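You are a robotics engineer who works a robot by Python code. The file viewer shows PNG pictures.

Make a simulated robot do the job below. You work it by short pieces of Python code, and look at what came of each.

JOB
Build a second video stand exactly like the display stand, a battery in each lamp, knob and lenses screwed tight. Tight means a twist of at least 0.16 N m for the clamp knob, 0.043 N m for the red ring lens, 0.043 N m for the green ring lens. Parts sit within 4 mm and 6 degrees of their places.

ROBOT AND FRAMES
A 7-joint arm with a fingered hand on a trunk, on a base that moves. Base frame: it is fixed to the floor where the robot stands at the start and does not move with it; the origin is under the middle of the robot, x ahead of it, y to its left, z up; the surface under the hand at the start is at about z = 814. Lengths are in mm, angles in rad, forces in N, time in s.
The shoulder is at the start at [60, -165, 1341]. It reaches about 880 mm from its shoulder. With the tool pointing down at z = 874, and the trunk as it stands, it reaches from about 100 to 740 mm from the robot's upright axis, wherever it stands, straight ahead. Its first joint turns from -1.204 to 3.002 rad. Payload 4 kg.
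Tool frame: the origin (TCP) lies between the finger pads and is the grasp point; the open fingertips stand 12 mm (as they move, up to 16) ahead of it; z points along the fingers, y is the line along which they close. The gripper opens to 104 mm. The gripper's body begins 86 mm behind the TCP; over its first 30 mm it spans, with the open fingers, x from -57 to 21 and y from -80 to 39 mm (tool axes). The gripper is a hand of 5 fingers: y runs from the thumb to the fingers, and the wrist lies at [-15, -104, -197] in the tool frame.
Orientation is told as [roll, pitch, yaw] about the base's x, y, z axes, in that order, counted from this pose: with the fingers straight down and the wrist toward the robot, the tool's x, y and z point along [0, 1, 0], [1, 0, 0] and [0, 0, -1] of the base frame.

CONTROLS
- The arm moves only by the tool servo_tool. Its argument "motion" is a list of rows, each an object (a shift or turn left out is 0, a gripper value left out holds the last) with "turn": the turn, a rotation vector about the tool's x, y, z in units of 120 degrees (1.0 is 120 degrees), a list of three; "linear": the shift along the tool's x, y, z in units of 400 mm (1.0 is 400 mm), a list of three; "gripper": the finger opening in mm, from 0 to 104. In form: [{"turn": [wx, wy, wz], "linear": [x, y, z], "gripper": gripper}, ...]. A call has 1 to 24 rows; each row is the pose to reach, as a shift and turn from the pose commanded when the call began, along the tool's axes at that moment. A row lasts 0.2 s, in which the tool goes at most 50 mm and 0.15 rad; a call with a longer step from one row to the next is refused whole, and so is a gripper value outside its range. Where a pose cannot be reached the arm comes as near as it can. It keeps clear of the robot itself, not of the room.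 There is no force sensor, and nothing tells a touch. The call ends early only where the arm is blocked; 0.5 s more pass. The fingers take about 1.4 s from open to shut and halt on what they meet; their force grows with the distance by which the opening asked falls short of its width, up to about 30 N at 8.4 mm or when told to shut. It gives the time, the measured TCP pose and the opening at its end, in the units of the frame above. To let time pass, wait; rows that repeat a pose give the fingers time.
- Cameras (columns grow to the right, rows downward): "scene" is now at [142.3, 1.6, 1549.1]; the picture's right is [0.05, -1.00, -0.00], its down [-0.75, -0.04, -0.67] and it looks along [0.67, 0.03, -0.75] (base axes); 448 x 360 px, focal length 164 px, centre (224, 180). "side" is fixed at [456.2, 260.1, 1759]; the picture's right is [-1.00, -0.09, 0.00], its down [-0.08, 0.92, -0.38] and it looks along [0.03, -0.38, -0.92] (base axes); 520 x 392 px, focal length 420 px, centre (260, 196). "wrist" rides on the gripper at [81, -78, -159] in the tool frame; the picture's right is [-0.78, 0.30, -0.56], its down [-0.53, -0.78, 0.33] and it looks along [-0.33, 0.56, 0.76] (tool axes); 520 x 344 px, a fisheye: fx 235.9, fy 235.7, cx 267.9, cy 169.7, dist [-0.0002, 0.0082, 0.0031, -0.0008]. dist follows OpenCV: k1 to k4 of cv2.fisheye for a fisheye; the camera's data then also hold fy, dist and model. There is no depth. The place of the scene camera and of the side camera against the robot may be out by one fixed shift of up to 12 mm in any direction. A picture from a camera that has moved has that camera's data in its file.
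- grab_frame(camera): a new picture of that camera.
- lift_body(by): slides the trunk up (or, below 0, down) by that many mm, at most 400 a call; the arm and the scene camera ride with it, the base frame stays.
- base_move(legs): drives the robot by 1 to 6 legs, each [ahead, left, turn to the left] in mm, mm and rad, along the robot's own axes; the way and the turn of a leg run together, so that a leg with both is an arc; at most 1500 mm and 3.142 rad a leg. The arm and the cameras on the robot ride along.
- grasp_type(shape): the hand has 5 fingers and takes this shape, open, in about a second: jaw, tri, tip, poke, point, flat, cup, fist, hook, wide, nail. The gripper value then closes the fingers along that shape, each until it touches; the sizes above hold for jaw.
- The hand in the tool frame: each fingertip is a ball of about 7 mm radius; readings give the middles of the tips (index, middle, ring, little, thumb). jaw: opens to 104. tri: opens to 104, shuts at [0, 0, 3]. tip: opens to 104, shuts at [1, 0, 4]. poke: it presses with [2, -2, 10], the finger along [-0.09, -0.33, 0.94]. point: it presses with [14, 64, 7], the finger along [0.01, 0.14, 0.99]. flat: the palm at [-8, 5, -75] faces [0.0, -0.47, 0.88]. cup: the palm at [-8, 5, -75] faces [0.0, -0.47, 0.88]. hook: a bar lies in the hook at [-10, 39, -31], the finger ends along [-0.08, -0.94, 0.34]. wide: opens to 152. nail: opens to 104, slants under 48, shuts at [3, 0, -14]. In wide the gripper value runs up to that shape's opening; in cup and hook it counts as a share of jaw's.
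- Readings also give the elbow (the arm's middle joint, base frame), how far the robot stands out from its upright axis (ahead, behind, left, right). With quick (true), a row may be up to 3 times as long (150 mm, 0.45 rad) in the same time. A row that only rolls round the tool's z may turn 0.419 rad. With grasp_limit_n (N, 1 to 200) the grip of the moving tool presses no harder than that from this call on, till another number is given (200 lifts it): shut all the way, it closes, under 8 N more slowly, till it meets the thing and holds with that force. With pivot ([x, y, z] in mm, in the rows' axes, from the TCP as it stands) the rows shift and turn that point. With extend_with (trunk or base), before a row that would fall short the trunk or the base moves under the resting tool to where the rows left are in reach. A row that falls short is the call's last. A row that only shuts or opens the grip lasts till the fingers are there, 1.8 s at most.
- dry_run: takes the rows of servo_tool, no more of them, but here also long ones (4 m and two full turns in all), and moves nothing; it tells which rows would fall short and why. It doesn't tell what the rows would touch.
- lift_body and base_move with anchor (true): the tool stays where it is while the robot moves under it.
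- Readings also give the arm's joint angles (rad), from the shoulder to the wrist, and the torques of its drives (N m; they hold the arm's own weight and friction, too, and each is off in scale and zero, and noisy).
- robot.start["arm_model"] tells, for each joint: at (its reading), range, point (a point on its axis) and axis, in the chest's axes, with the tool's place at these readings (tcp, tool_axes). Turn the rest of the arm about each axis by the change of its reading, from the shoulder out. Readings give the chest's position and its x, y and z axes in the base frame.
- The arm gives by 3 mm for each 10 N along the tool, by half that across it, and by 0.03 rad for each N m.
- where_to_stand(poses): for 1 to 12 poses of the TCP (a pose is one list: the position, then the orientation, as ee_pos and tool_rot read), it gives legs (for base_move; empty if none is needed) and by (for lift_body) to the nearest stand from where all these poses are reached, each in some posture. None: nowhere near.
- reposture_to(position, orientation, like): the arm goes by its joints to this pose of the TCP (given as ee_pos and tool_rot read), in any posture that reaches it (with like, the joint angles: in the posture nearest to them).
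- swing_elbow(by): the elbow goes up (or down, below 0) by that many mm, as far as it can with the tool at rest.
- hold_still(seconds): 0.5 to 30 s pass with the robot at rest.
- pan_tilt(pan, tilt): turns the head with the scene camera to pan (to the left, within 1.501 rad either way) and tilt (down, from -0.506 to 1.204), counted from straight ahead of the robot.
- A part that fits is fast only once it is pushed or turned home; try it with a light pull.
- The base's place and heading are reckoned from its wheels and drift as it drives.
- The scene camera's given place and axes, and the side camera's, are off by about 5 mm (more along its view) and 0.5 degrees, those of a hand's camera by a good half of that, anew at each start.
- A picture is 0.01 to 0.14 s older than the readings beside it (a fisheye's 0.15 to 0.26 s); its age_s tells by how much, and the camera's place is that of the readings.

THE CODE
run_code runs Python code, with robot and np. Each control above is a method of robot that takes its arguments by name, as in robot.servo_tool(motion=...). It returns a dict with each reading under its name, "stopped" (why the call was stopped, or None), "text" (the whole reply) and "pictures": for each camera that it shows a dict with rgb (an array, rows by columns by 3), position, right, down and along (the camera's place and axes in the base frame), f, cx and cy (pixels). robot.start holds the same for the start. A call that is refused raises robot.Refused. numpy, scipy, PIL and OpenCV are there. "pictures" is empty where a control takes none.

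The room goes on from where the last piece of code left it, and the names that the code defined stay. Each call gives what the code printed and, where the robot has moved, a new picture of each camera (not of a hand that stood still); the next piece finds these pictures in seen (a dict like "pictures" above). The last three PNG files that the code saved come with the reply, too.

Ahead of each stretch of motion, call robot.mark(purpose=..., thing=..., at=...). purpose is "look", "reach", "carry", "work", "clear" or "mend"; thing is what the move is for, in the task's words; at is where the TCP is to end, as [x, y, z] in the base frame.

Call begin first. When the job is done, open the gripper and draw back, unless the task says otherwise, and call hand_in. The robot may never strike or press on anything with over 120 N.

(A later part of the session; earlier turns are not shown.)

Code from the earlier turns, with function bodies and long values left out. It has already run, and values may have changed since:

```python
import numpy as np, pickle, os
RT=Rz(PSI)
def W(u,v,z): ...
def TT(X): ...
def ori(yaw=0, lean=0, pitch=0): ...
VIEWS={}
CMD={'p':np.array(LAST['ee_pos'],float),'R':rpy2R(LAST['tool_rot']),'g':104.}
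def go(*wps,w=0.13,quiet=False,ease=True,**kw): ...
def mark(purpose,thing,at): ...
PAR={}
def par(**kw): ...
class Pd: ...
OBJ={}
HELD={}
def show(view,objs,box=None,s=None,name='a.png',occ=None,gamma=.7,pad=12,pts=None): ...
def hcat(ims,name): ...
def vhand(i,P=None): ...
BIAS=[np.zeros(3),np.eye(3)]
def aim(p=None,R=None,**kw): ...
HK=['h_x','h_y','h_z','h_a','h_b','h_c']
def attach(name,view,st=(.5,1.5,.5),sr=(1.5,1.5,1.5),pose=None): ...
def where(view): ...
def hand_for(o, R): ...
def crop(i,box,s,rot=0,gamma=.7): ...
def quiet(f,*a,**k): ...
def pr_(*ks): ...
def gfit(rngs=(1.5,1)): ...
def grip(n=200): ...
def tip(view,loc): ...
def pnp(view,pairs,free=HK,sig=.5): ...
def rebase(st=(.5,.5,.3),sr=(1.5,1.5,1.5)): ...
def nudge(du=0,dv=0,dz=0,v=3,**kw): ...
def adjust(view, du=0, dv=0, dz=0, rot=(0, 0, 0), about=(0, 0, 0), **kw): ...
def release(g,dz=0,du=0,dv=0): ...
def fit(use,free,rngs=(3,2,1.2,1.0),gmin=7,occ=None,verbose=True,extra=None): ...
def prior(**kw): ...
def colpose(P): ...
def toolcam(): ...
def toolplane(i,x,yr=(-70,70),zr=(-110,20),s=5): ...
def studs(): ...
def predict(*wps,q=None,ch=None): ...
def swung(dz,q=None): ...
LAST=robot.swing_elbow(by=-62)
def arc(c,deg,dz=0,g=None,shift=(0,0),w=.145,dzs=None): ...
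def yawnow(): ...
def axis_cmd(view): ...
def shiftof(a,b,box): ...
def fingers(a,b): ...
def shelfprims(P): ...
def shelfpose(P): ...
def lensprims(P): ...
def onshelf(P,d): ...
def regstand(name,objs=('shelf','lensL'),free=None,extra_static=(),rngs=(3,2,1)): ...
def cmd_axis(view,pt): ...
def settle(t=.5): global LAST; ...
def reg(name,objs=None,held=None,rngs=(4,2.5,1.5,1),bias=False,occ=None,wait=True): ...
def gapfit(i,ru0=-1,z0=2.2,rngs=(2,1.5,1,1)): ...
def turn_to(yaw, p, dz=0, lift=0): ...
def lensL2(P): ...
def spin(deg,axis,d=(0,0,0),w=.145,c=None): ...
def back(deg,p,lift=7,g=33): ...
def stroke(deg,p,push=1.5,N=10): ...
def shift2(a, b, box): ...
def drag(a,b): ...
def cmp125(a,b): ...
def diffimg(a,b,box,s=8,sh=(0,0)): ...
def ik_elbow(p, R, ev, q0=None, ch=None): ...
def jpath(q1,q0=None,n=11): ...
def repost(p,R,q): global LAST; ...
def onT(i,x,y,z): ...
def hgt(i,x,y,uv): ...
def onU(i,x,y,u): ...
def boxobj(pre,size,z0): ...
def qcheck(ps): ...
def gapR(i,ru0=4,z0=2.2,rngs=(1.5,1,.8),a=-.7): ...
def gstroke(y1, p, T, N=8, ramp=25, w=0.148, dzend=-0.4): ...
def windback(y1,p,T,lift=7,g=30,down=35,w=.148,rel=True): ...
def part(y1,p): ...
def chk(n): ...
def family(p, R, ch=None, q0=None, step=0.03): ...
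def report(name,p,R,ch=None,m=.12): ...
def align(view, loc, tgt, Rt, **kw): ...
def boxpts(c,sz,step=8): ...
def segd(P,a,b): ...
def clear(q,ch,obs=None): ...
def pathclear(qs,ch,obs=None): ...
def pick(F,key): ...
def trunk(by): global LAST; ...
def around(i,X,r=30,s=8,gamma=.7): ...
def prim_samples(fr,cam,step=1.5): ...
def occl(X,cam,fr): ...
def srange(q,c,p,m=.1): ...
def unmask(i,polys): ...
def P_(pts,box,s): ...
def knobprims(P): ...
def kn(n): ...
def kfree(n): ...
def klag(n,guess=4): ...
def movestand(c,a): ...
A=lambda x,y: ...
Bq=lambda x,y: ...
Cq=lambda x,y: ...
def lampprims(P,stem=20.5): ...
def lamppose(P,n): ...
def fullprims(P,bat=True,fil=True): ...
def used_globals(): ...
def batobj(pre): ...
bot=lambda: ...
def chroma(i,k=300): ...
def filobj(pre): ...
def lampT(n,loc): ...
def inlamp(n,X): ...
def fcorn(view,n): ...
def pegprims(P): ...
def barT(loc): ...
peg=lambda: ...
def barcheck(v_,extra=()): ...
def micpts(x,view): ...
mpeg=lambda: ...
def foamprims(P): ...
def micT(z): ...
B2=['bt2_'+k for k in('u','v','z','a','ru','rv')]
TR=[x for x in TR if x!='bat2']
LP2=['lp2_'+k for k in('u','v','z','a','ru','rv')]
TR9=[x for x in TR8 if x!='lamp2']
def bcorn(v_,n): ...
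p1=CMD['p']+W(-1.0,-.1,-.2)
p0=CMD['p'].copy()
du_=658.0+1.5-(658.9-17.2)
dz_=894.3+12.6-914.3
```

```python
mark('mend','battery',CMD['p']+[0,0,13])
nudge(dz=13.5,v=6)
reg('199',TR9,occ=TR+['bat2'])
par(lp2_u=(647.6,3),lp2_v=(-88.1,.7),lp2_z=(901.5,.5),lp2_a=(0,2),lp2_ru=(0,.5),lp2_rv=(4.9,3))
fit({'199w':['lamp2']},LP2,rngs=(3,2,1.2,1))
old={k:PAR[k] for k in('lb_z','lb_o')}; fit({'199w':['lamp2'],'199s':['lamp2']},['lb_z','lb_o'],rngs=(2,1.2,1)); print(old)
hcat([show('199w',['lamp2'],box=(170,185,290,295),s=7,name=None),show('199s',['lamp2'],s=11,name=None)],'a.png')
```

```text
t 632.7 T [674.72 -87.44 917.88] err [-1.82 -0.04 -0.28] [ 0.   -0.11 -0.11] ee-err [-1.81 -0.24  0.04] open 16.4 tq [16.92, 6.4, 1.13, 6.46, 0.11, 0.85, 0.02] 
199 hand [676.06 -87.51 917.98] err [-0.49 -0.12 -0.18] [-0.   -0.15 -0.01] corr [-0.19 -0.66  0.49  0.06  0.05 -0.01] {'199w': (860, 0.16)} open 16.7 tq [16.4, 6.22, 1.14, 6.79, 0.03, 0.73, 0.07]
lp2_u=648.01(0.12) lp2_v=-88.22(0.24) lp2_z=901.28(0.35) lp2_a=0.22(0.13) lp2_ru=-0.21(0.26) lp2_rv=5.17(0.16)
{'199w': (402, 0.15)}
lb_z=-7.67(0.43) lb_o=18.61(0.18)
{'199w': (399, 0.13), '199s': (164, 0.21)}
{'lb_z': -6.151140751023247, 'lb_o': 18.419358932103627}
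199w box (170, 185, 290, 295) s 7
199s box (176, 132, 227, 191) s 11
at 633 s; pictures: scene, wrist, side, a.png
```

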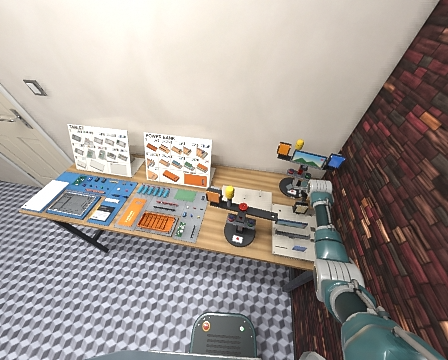

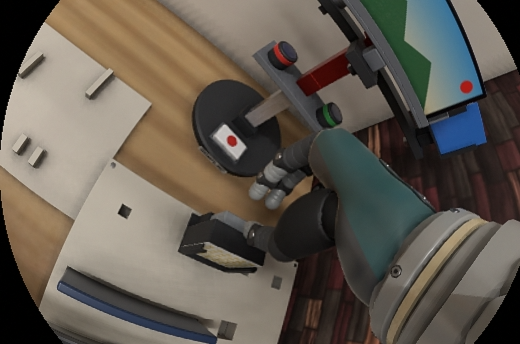

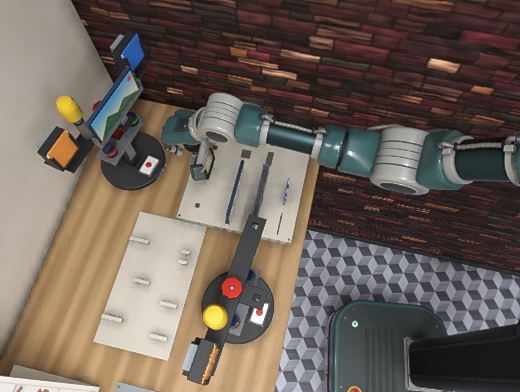

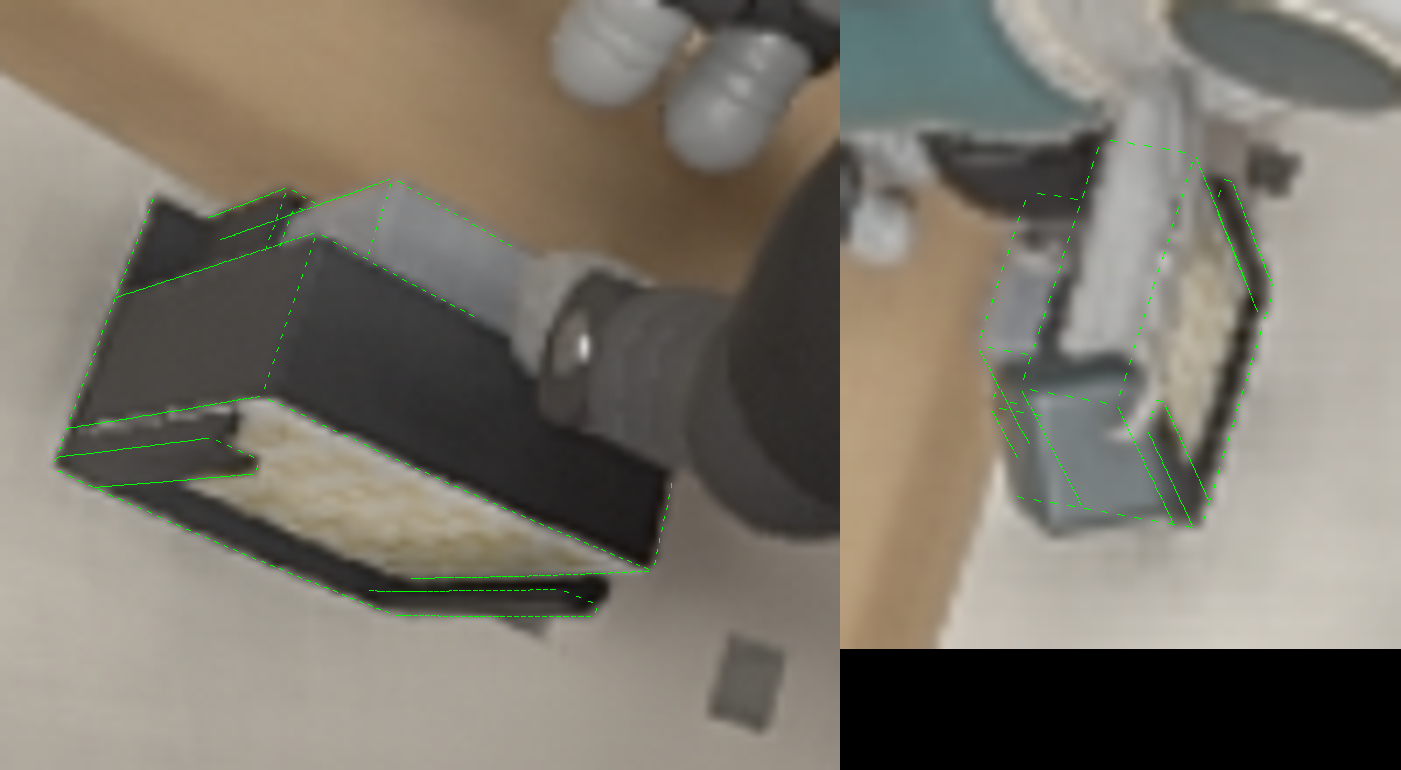

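```python
mark('work','battery',W(685,-87.5,903))
p0=CMD['p'].copy()
go(dict(p=p0+W(9.5,0,0),v=8,b=3),dict(p=p0+W(9.5,0,904.3-918-2.4),v=4)); print(TT(LAST['ee_pos']))
mark('reach','blue filter',W(441.3,-73.2,861))
wps=[dict(p=CMD['p']+W(0,0,18),v=12,b=6),dict(p=W(645,-85,938),b=25),dict(p=W(490,-74,925),R=ori(.2,0,2.5),b=30),dict(p=W(442,-73.2,884),g=18)]
qs=predict(*wps); pathclear(qs,np.array(LAST['chest position']),['bar','stand'])
go(*wps)
TR10=['t1','base','remote','dbase','t2']
reg('200',TR10,occ=TR,bias=True)
FB=['fb_'+k for k in('u','v','z','a','ru','rv')]
par(**{k:(PAR[k],s) for k,s in zip(FB,(1,1,1,1,.5,1))})
fit({'200w':['filB'],'187w':['filB'],'190w':['filB'],'176w':['filB'],'200s':['filB']},FB,rngs=(1.2,1))
fit({'200w':['lamp2'],'200s':['lamp2']},LP2,rngs=(2,1.2,1),occ=TR)
hcat([show('200w',['lamp2'],name=None,s=8),show('200w',['filB'],name=None,s=7),show('200s',['lamp2'],name=None,s=8)],'a.png')
```

```text
t 634.8 T [687.48 -87.66 906.9 ] err [ 1.43 -0.26  4.84] [-0.   -0.21 -0.02] ee-err [1.38 0.69 4.44] open 17.6 tq [13.04, 4.79, 0.27, 3.58, -0.02, 0.25, -0.03] 
[687.43 -86.71 906.5 ]
end q [-0.23  0.33  0.23  1.77  0.37 -1.01 -0.02] elbow [  25.83  -78.09 1092.19] min elbow v -83.0 min wrist v -89.0 limit margins [0.92 0.73 2.34 0.74 2.49 0.88 2.98]
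clearance upper,fore,wrist,hand,cam [199. 112. 112. 103.  54.] at [0 0 3 5 4] of 9
t 637.2 T [442.63 -73.21 886.42] err [ 0.63 -0.01  2.42] [-0.19  0.1  -0.27] ee-err [-0.4   0.86  1.5 ] open 18.5 tq [5.78, 6.21, 1.65, 6.24, 0.13, 0.66, 0.09] 
200 hand [441.8  -72.39 885.63] err [-0.2   0.81  1.63] [-0.1   0.15 -0.18] corr [-0.34  0.4  -0.03  0.02 -0.08  0.03] {'200w': (934, 0.14)} open 18.5 tq [5.7, 6.71, 1.91, 6.35, 0.16, 0.72, 0.09]
fb_u=441.58(0.06) fb_v=-73.55(0.15) fb_z=862.84(0.26) fb_a=0.09(0.18) fb_ru=0.13(0.34) fb_rv=3.54(0.17)
{'200w': (103, 0.17), '187w': (191, 0.14), '190w': (188, 0.19), '176w': (151, 0.22), '200s': (72, 0.2)}
lp2_u=648.14(0.25) lp2_v=-88.64(0.18) lp2_z=901.62(0.21) lp2_a=0.27(0.27) lp2_ru=-0.18(0.22) lp2_rv=4.95(0.33)
{'200w': (246, 0.16), '200s': (193, 0.16)}
200w box (272, 48, 356, 130) s 8
200w box (196, 189, 273, 240) s 7
200s box (176, 132, 227, 191) s 8
at 638 s; pictures: scene, wrist, side, a.png
```

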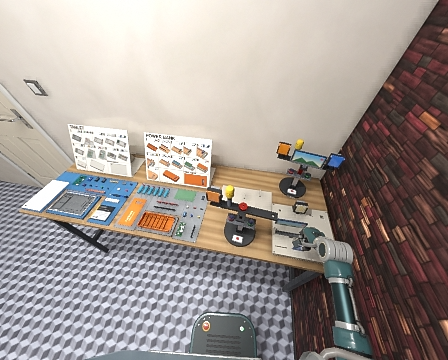

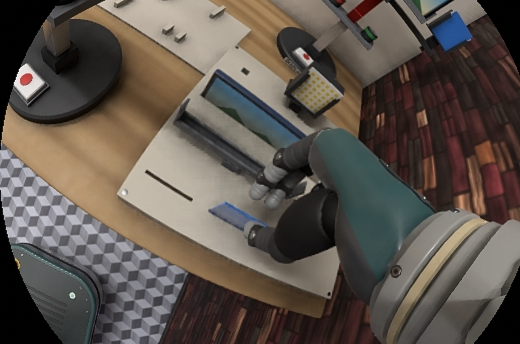

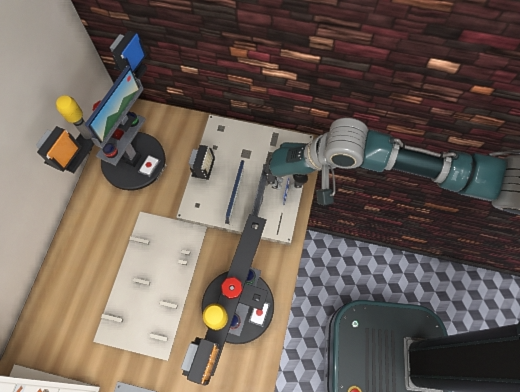

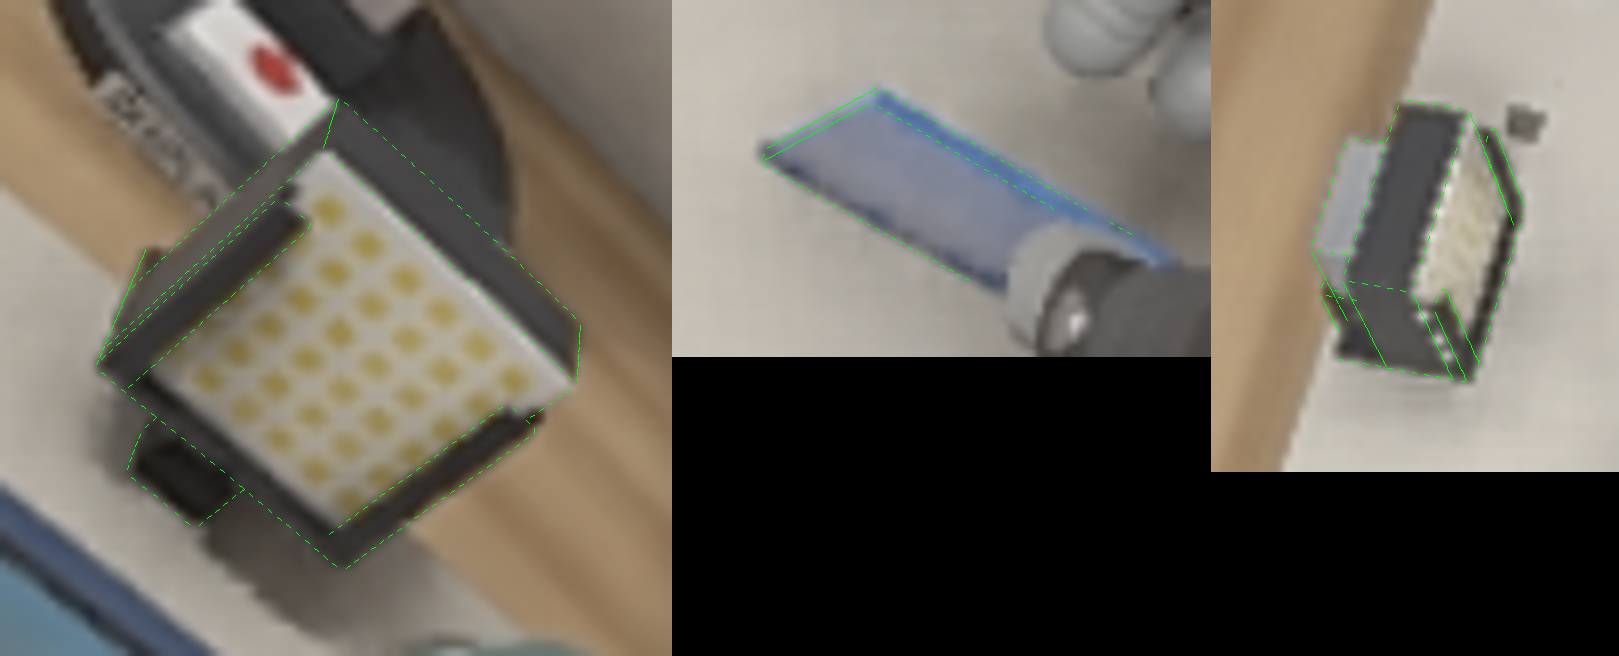

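```python
BIAS[0][2]=.5
go(aim(W(441.4,-73.4,860.6),ori(.2,0,2.5),v=12))
reg('201',TR10+['lamp2'],occ=TR)
h_,Rh_=vhand('201w'); d_=Rh_.T@(W(PAR['fb_u'],PAR['fb_v'],PAR['fb_z'])-h_); print('top in tool',d_)
assert abs(d_[1])<2.2 and -4.5<d_[2]<-1
grip(12)
reg('202',TR10+['lamp2'],occ=TR)
attach('filB','202w',st=(1.5,1.5,.7),sr=(3,3,5)); OBJ['filB']=filobj('fb')
mark('carry','blue filter',W(635,-88,915))
go(dict(p=CMD['p']+W(.8,0,24),v=10),dict(p=CMD['p']+W(20,-2,80),v=30))
TR=[x for x in TR if x!='filB']
reg('203',TR10+['lamp2'],held='filB',occ=TR+['filB'])
FM=[[(232,195),(262,207),(262,213),(232,203)]]
unmask('203w',FM); chroma('203w'); chroma('203s')
PAR.update(h_c=3.,h_a=-1.)
fit({'203wk':['filB'],'203sk':['filB']},HK,rngs=(3,2,1.5,1),gmin=4)
fit({'203wk':['filB'],'203w':['filB'],'203sk':['filB']},HK,rngs=(1.5,1),gmin=4); where('203w')
hcat([show('203w',['filB'],box=(200,185,280,245),s=9,name=None),show('203s',['filB'],s=12,name=None)],'a.png')
```

```text
t 638.6 T [441.   -74.67 863.58] err [-0.6  -0.46  3.48] [-0.02 -0.04  0.23] ee-err [-0.73 -0.85  2.2 ] open 18.5 tq [4.84, 5.93, 1.95, 6.56, 0.13, 0.83, 0.09] 
201 hand [441.27 -75.06 861.83] err [-0.33 -0.84  1.73] [-0.05 -0.11  0.15] corr [-0.48  0.07  1.26 -0.03  0.06  0.02] {'201w': (1157, 0.17)} open 18.5 tq [5.01, 5.79, 2.02, 6.37, 0.22, 0.72, 0.08]
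top in tool [ 1.5   0.29 -1.02]
t 640.6 T [441.05 -74.52 863.74] err [-0.54 -0.31  3.64] [-0.01 -0.1   0.17] ee-err [-0.74 -0.75  2.3 ] open 0.6 tq [5.02, 5.78, 1.92, 6.3, 0.17, 0.74, 0.03] 
[[8.4, 3.6, 3.9], [-9.0, 4.7, 2.7], [-24.3, -7.3, -60.0], [-36.5, -8.9, -65.7], [0.6, -7.6, 1.4]]
202 hand [441.48 -75.08 861.73] err [-0.12 -0.87  1.63] [-0.04 -0.13  0.11] corr [-0.46  0.04  1.4   0.    0.08 -0.06] {'202w': (1179, 0.15)} open 1.0 tq [5.11, 6.02, 1.95, 6.49, 0.2, 0.67, 0.05]
in hand [ 1.53  0.07 -1.11]
t 642.8 T [461.12 -77.29 941.52] err [-0.48 -1.08  1.42] [-0.06 -0.1   0.05] ee-err [-0.8   0.05  0.2 ] open 0.1 tq [6.19, 7.57, 2.61, 6.44, 0.27, 0.67, 0.04] 
203 hand [460.57 -77.12 941.01] err [-1.03 -0.9   0.91] [-0.06 -0.11  0.11] corr [-0.31  0.35  0.    0.06  0.06 -0.08] {'203w': (1293, 0.12)} open 0.1 tq [5.85, 6.94, 2.34, 6.16, 0.16, 0.77, 0.06]
h_x=0.08(0.43) h_y=-0.51(0.32) h_z=0.31(0.58) h_a=-1.74(0.75) h_b=-0.94(0.34) h_c=1.73(0.66)
{'203wk': (104, 0.17), '203sk': (54, 0.13)}
h_x=-0.22(0.35) h_y=-0.54(0.30) h_z=0.32(0.59) h_a=-1.32(0.58) h_b=-0.81(0.23) h_c=2.27(0.53)
{'203wk': (104, 0.24), '203w': (103, 0.18), '203sk': (54, 0.28)}
held at [460.12 -75.82 941.82] rot [-1.14  2.75  2.4 ]
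203w box (200, 185, 280, 245) s 9
203s box (265, 147, 295, 204) s 12
at 643 s; pictures: scene, wrist, side, a.png
```

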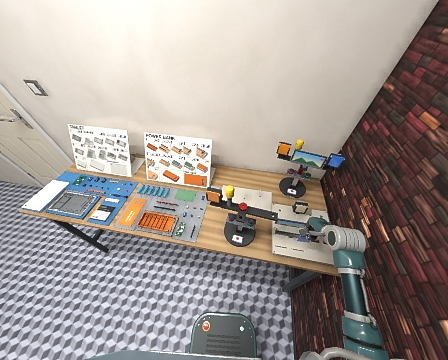

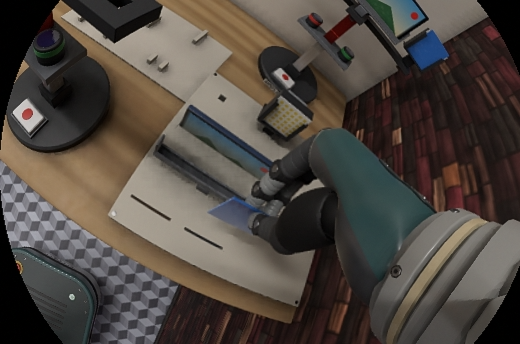

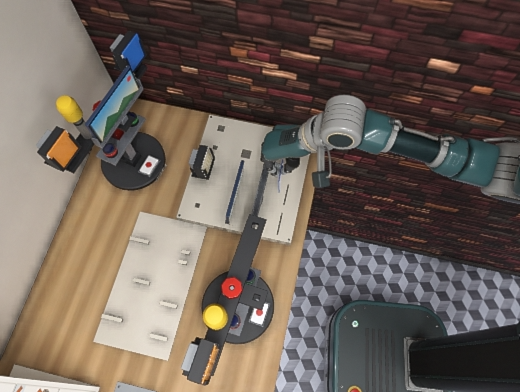

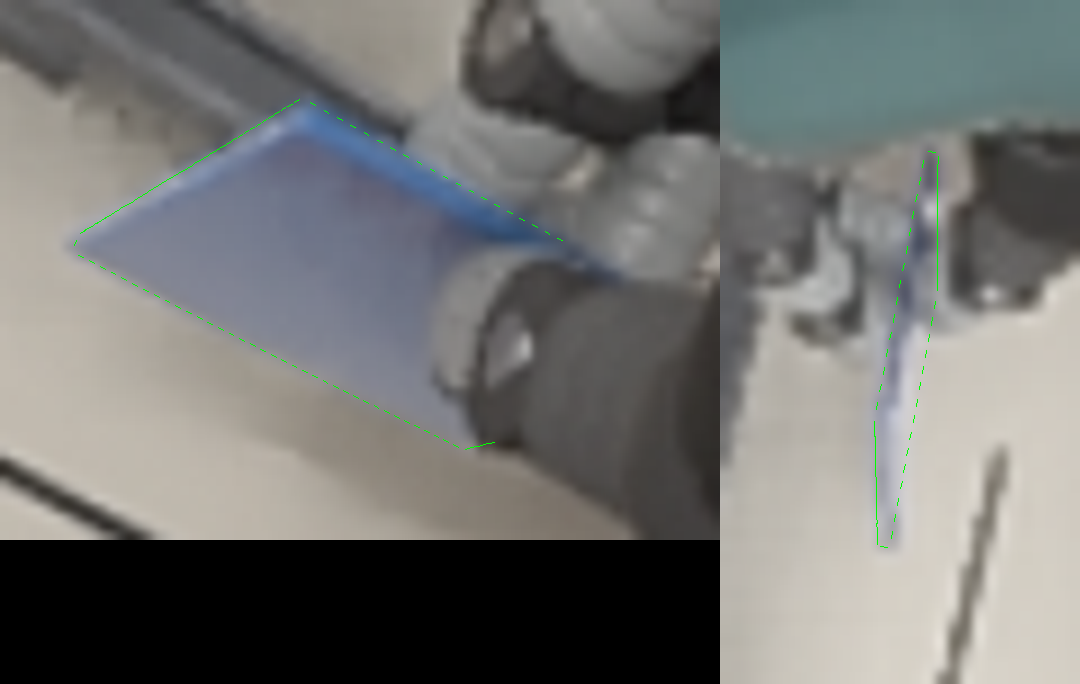

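```python
fit({'199w':['lamp2'],'200w':['lamp2'],'200s':['lamp2'],'201w':['lamp2'],'203w':['lamp2'],'203s':['lamp2']},LP2,rngs=(1.2,1),occ=TR)
R2=lamppose(Pd(PAR),'2')[1]
pb,Rb=hand_for(lampT('2',(-13.4,0,60+6)),R2); print(TT(pb))
wps=[dict(p=W(540,-82,968),b=30),dict(p=pb,R=Rb)]
qs=predict(*wps); pathclear(qs,np.array(LAST['chest position']),['bar','stand','disp'])
go(*wps)
TR11=['t1','t2','dbase','dlampR']
reg('204',TR11,held='filB',occ=TR+['filB'],bias=True)
FM2=FM+[[(241,227),(250,231),(256,232),(256,238),(241,234)]]
unmask('204w',FM2); chroma('204w');chroma('204s')
fit({'200w':['lamp2'],'200s':['lamp2'],'203w':['lamp2'],'203s':['lamp2'],'204w':['lamp2']},LP2,rngs=(1.5,1),occ=TR+['filB'])
fit({'203wk':['filB'],'203w':['filB'],'203sk':['filB'],'204wk':['filB'],'204w':['filB'],'204sk':['filB']},HK,rngs=(2,1.5,1.2,1),gmin=4); where('204w'); fcorn('204w','2')
hcat([show('204w',['filB','lamp2'],box=(180,180,280,265),s=9,name=None),show('204s',['filB','lamp2'],s=9,name=None)],'a.png')
```

```text
lp2_u=648.08(0.09) lp2_v=-88.52(0.10) lp2_z=901.61(0.11) lp2_a=0.26(0.10) lp2_ru=-0.23(0.13) lp2_rv=5.06(0.13)
{'199w': (403, 0.22), '200w': (240, 0.18), '200s': (193, 0.17), '201w': (259, 0.18), '203w': (266, 0.19), '203s': (191, 0.17)}
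[640.92 -89.6  967.69]
end q [ 0.45  0.41  0.08  1.23  0.37 -1.18 -0.04] elbow [ 234.73  -75.18 1135.93] min elbow v -93.0 min wrist v -105.0 limit margins [1.05 0.79 2.33 0.68 2.46 0.77 2.96]
clearance upper,fore,wrist,hand,cam [233. 165. 153. 104.  92.] at [5 5 0 5 0] of 6
t 645.0 T [641.52 -91.5  966.38] err [ 0.6  -1.9  -1.31] [-0.06  0.18 -0.02] ee-err [ 0.35 -1.31 -0.09] open 0.1 tq [15.12, 6.88, 1.8, 6.94, 0.13, 0.79, 0.07] 
204 hand [641.96 -90.89 967.08] err [ 1.05 -1.28 -0.61] [-0.08  0.06  0.04] corr [-0.   -0.34 -0.17  0.05  0.06 -0.07] {'204w': (945, 0.13)} open 0.1 tq [14.57, 7.07, 1.76, 6.69, 0.23, 0.69, 0.07]
lp2_u=648.21(0.14) lp2_v=-88.51(0.11) lp2_z=901.57(0.15) lp2_a=0.45(0.13) lp2_ru=-0.22(0.15) lp2_rv=5.02(0.18)
{'200w': (243, 0.17), '200s': (193, 0.18), '203w': (266, 0.2), '203s': (192, 0.18), '204w': (301, 0.25)}
h_x=-0.61(0.28) h_y=-0.62(0.28) h_z=0.39(0.58) h_a=-0.27(0.39) h_b=-0.92(0.16) h_c=2.65(0.32)
{'203wk': (102, 0.31), '203w': (101, 0.13), '203sk': (54, 0.37), '204wk': (76, 0.21), '204w': (103, 0.11), '204sk': (43, 0.29)}
held at [641.5  -89.96 967.86] rot [0.74 4.99 0.62]
corners in lamp frame [array([-12.56,  26.11,   5.73]), array([-12.37, -27.36,   4.85])] top [-12.49  -1.62  65.45]
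204w box (180, 180, 280, 265) s 9
204s box (176, 119, 227, 191) s 9
at 645 s; pictures: scene, wrist, side, a.png
```

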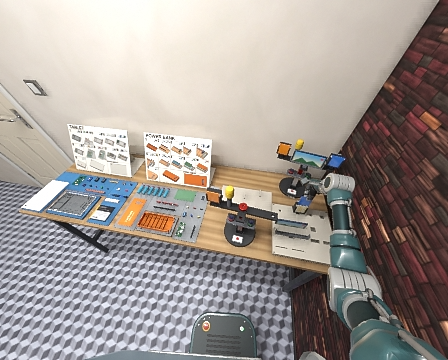

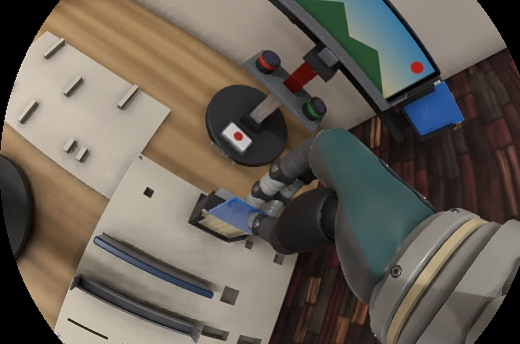

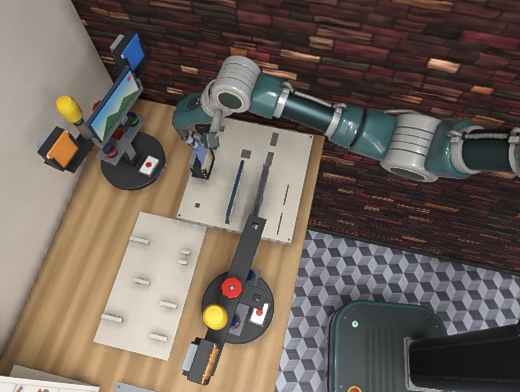

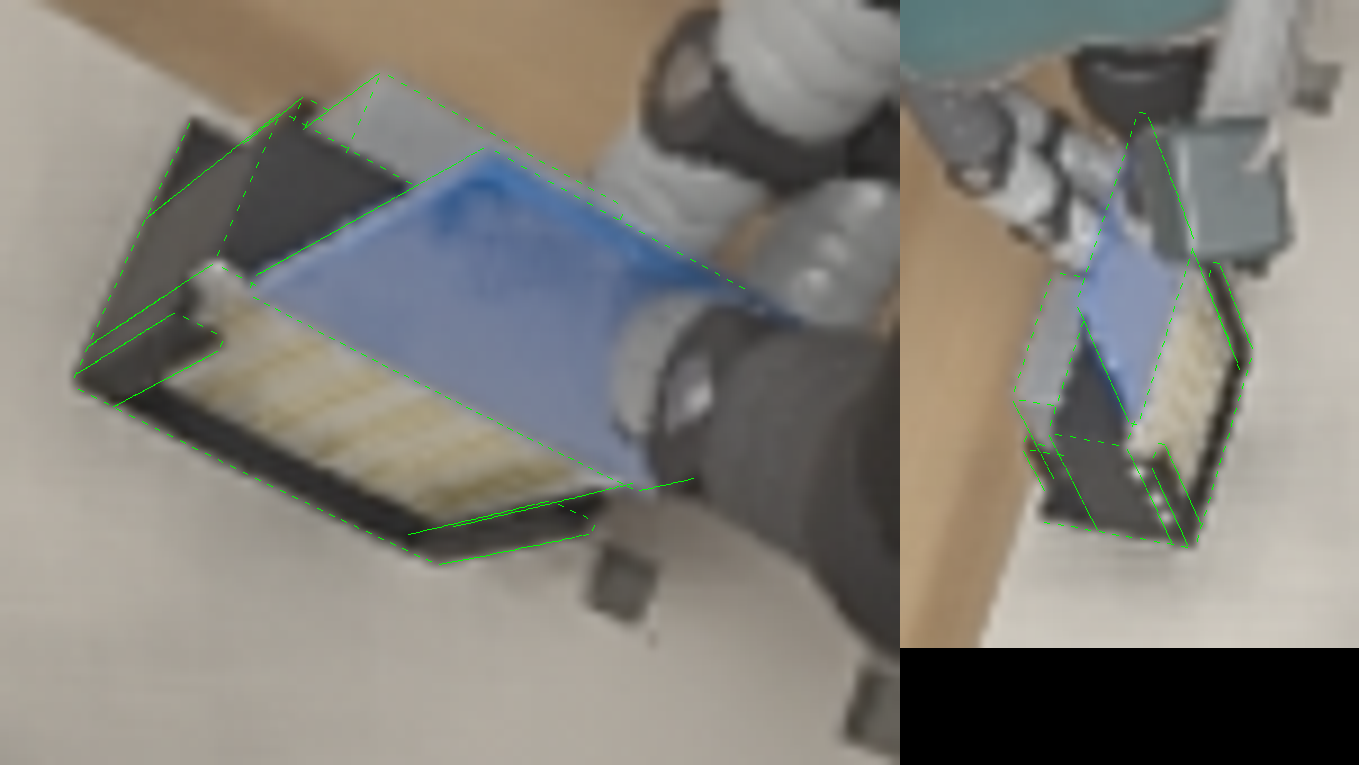

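```python
R2=lamppose(Pd(PAR),'2')[1]
w1=align('204w',(0,0,-PAR['f_H']),lampT('2',(-13.2,-.3,2)),R2,v=6)
w2=dict(p=w1['p']+RT@R2@[.2,0,-9],v=5)
go(w1,w2)
reg('205',TR11+['lamp2'],held='filB',occ=TR+['filB'])
unmask('205w',FM2); chroma('205w');chroma('205s')
fit({'203sk':['filB'],'204wk':['filB'],'204w':['filB'],'204sk':['filB'],'205w':['filB'],'205sk':['filB']},HK,rngs=(1.2,1),gmin=4,occ=['lamp2'])
fcorn('205w','2')
hcat([show('205w',['filB','lamp2'],box=(190,190,270,255),s=10,name=None),crop('205w',(190,190,270,255),10)],'a.png')
hcat([show('205s',['filB','lamp2'],box=(178,125,228,190),s=12,name=None),crop('205s',(178,125,228,190),12)],'b.png')
```

```text
shift [-1.02  0.3  -3.21] rot [-0.97  0.02 -0.13]
t 646.4 T [640.54 -89.83 955.1 ] err [ 1.21 -1.48 -0.41] [-0.03 -0.08  0.18] ee-err [ 1.3  -0.83  0.59] open 0.1 tq [15.76, 6.77, 1.75, 6.68, 0.14, 0.69, 0.09] 
205 hand [640.32 -89.42 955.81] err [ 0.99 -1.07  0.3 ] [ 0.   -0.04  0.19] corr [ 0.02  0.21 -0.02 -0.   -0.02 -0.04] {'205w': (1259, 0.14)} open 0.0 tq [15.38, 7.32, 1.72, 6.31, 0.19, 0.7, 0.07]
h_x=-0.84(0.28) h_y=-0.70(0.28) h_z=0.46(0.58) h_a=-0.44(0.39) h_b=-1.00(0.17) h_c=2.34(0.35)
{'203sk': (54, 0.35), '204wk': (69, 0.15), '204w': (102, 0.13), '204sk': (43, 0.28), '205w': (82, 0.24), '205sk': (33, 0.71)}
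corners in lamp frame [array([-12.95,  26.32,  -6.22]), array([-13.09, -27.16,  -6.13])] top [-13.22  -0.31  53.99]
205w box (190, 190, 270, 255) s 10
205s box (178, 125, 228, 190) s 12
at 647 s; pictures: scene, wrist, side, a.png, b.png
```

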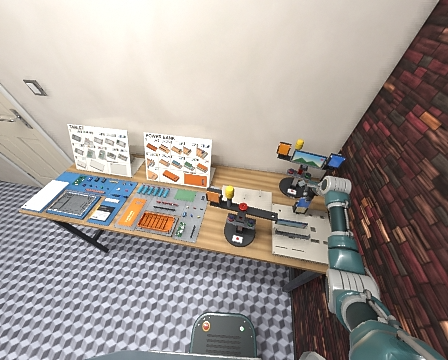

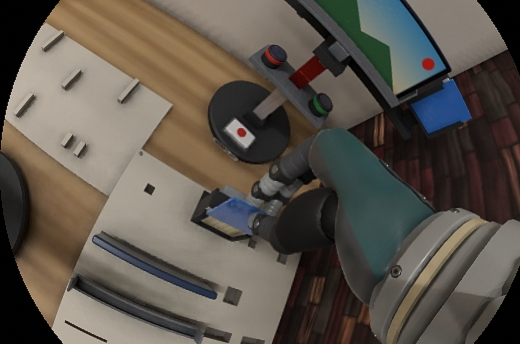

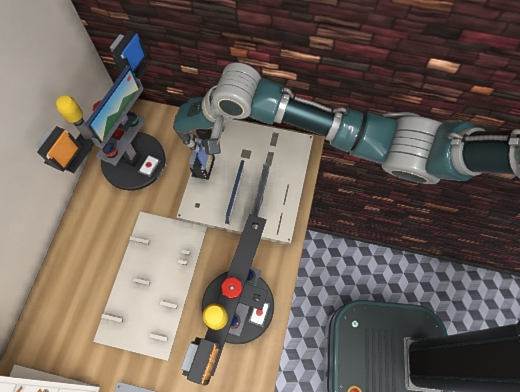

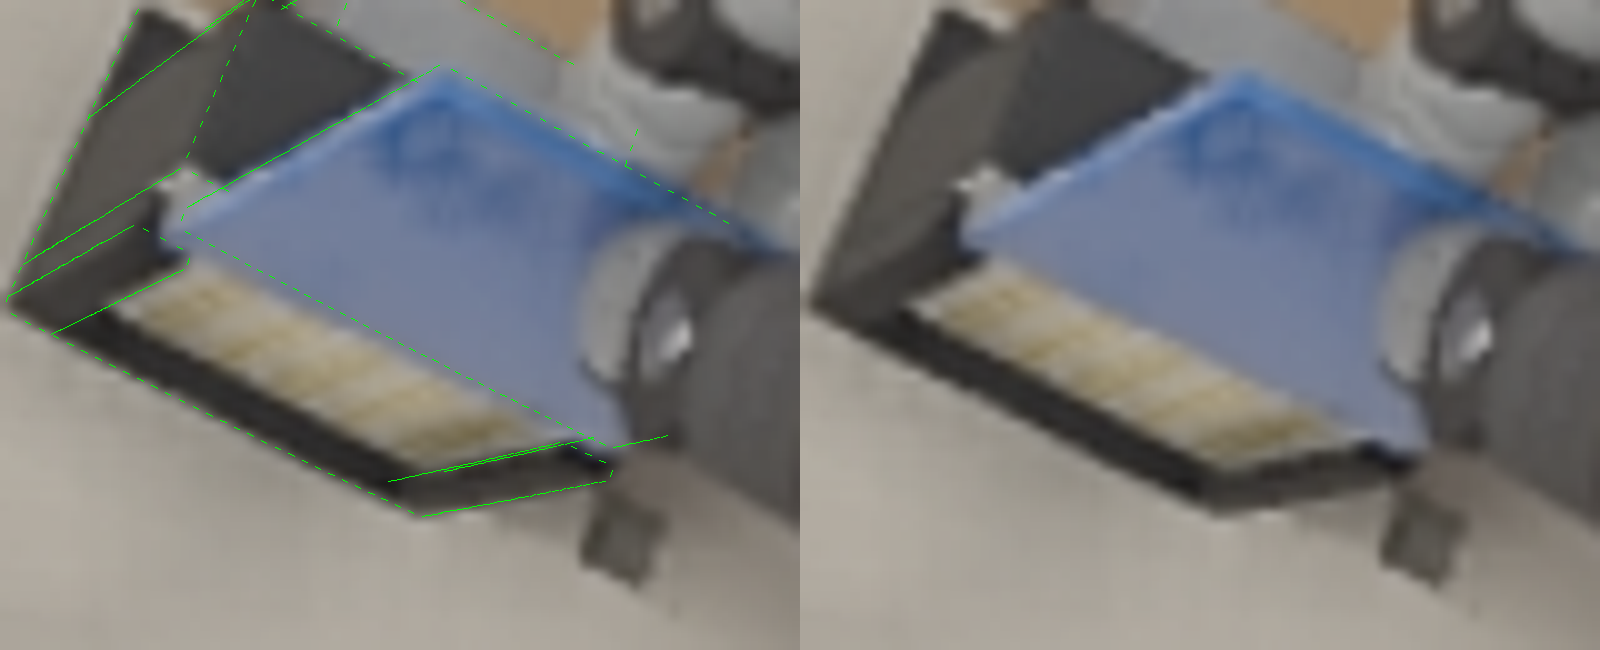

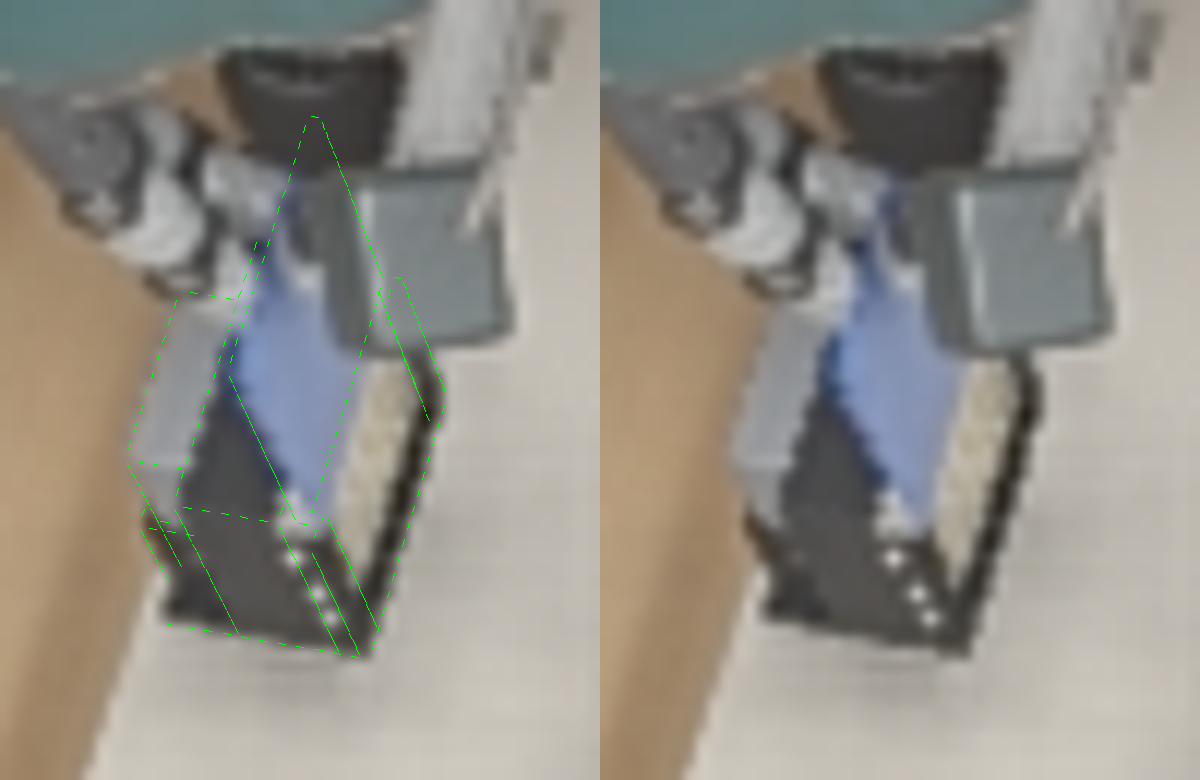

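```python
print(shift2('204w','205w',(228,194,250,214)),LAST['fingertips'],VIEWS['204w']['tips'])
par(**{k:(PAR[k],s) for k,s in zip(HK,(1,1,.5,2,3,3))}); PAR['h_b']+=1.5
fit({'205w':['filB'],'205wk':['filB'],'205sk':['filB']},HK,rngs=(2.5,1.5,1),gmin=4); where('205w'); fcorn('205w','2')
hcat([show('205w',['filB','lamp2'],box=(190,190,270,255),s=10,name=None),show('205s',['filB','lamp2'],box=(178,125,228,190),s=10,name=None)],'a.png')
```

```text
(array([0.97, 0.41]), 0.8) [[8.4, 3.6, 3.9], [-9.6, 5.8, 3.5], [-25.3, -3.8, -65.9], [-36.7, -5.2, -70.3], [0.6, -7.6, 1.4]] [[8.4, 3.6, 3.9], [-9.0, 4.7, 2.7], [-25.3, -3.8, -65.9], [-36.7, -5.2, -70.3], [0.6, -7.6, 1.4]]
h_x=-0.35(0.30) h_y=-0.42(0.27) h_z=0.46(0.48) h_a=-0.17(0.50) h_b=0.56(0.22) h_c=3.74(0.46)
{'205w': (98, 0.18), '205wk': (81, 0.19), '205sk': (40, 0.64)}
held at [640.06 -88.23 956.49] rot [0.05 6.38 1.69]
corners in lamp frame [array([-14.93,  27.1 ,  -6.05]), array([-13.77, -26.36,  -6.26])] top [-12.92   0.16  53.99]
205w box (190, 190, 270, 255) s 10
205s box (178, 125, 228, 190) s 10
at 647 s; pictures: a.png
```

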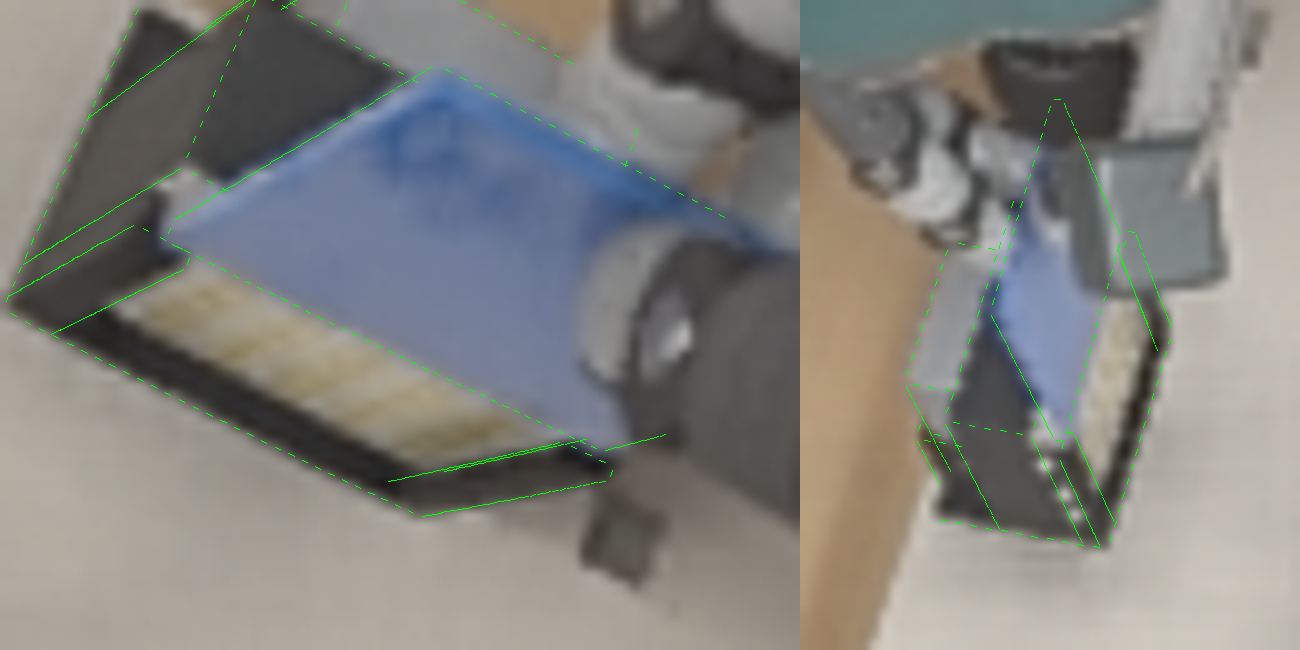

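```python
go(align('205w',(0,0,-PAR['f_H']),lampT('2',(-12.3,0,-7.2)),R2,v=2))
reg('206',TR11+['lamp2'],held='filB',occ=TR+['filB'])
unmask('206w',FM2); chroma('206w');chroma('206s')
fit({'206w':['filB'],'206wk':['filB'],'206sk':['filB']},HK,rngs=(2,1.2,1),gmin=4); where('206w'); fcorn('206w','2')
hcat([show('206w',['filB','lamp2'],box=(190,190,270,255),s=10,name=None),crop('206w',(190,190,270,255),10)],'a.png')
```

```text
shift [ 1.95 -0.36 -1.22] rot [-0.31 -1.37 -1.22]
t 647.6 T [640.23 -89.34 955.06] err [ 0.39 -0.83  0.61] [ 0.13 -0.03  0.11] ee-err [ 0.25  1.08 -0.15] open 0.0 tq [14.43, 7.75, 1.81, 6.87, 0.25, 0.77, 0.04] 
206 hand [639.99 -89.13 954.78] err [ 0.15 -0.61  0.33] [0.13 0.01 0.05] corr [ 0.41  0.21  0.16  0.01  0.03 -0.03] {'206w': (1274, 0.15)} open 0.0 tq [15.03, 7.72, 1.68, 6.37, 0.17, 0.72, 0.05]
h_x=-0.35(0.32) h_y=-0.14(0.27) h_z=0.42(0.48) h_a=0.09(0.57) h_b=2.22(0.22) h_c=4.05(0.42)
{'206w': (98, 0.26), '206wk': (76, 0.2), '206sk': (32, 0.36)}
held at [640.03 -87.94 955.47] rot [0.25 6.72 0.61]
corners in lamp frame [array([-14.73,  27.67,  -6.94]), array([-14.57, -25.8 ,  -7.37])] top [-12.86   0.45  52.98]
206w box (190, 190, 270, 255) s 10
at 648 s; pictures: scene, wrist, side, a.png
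```

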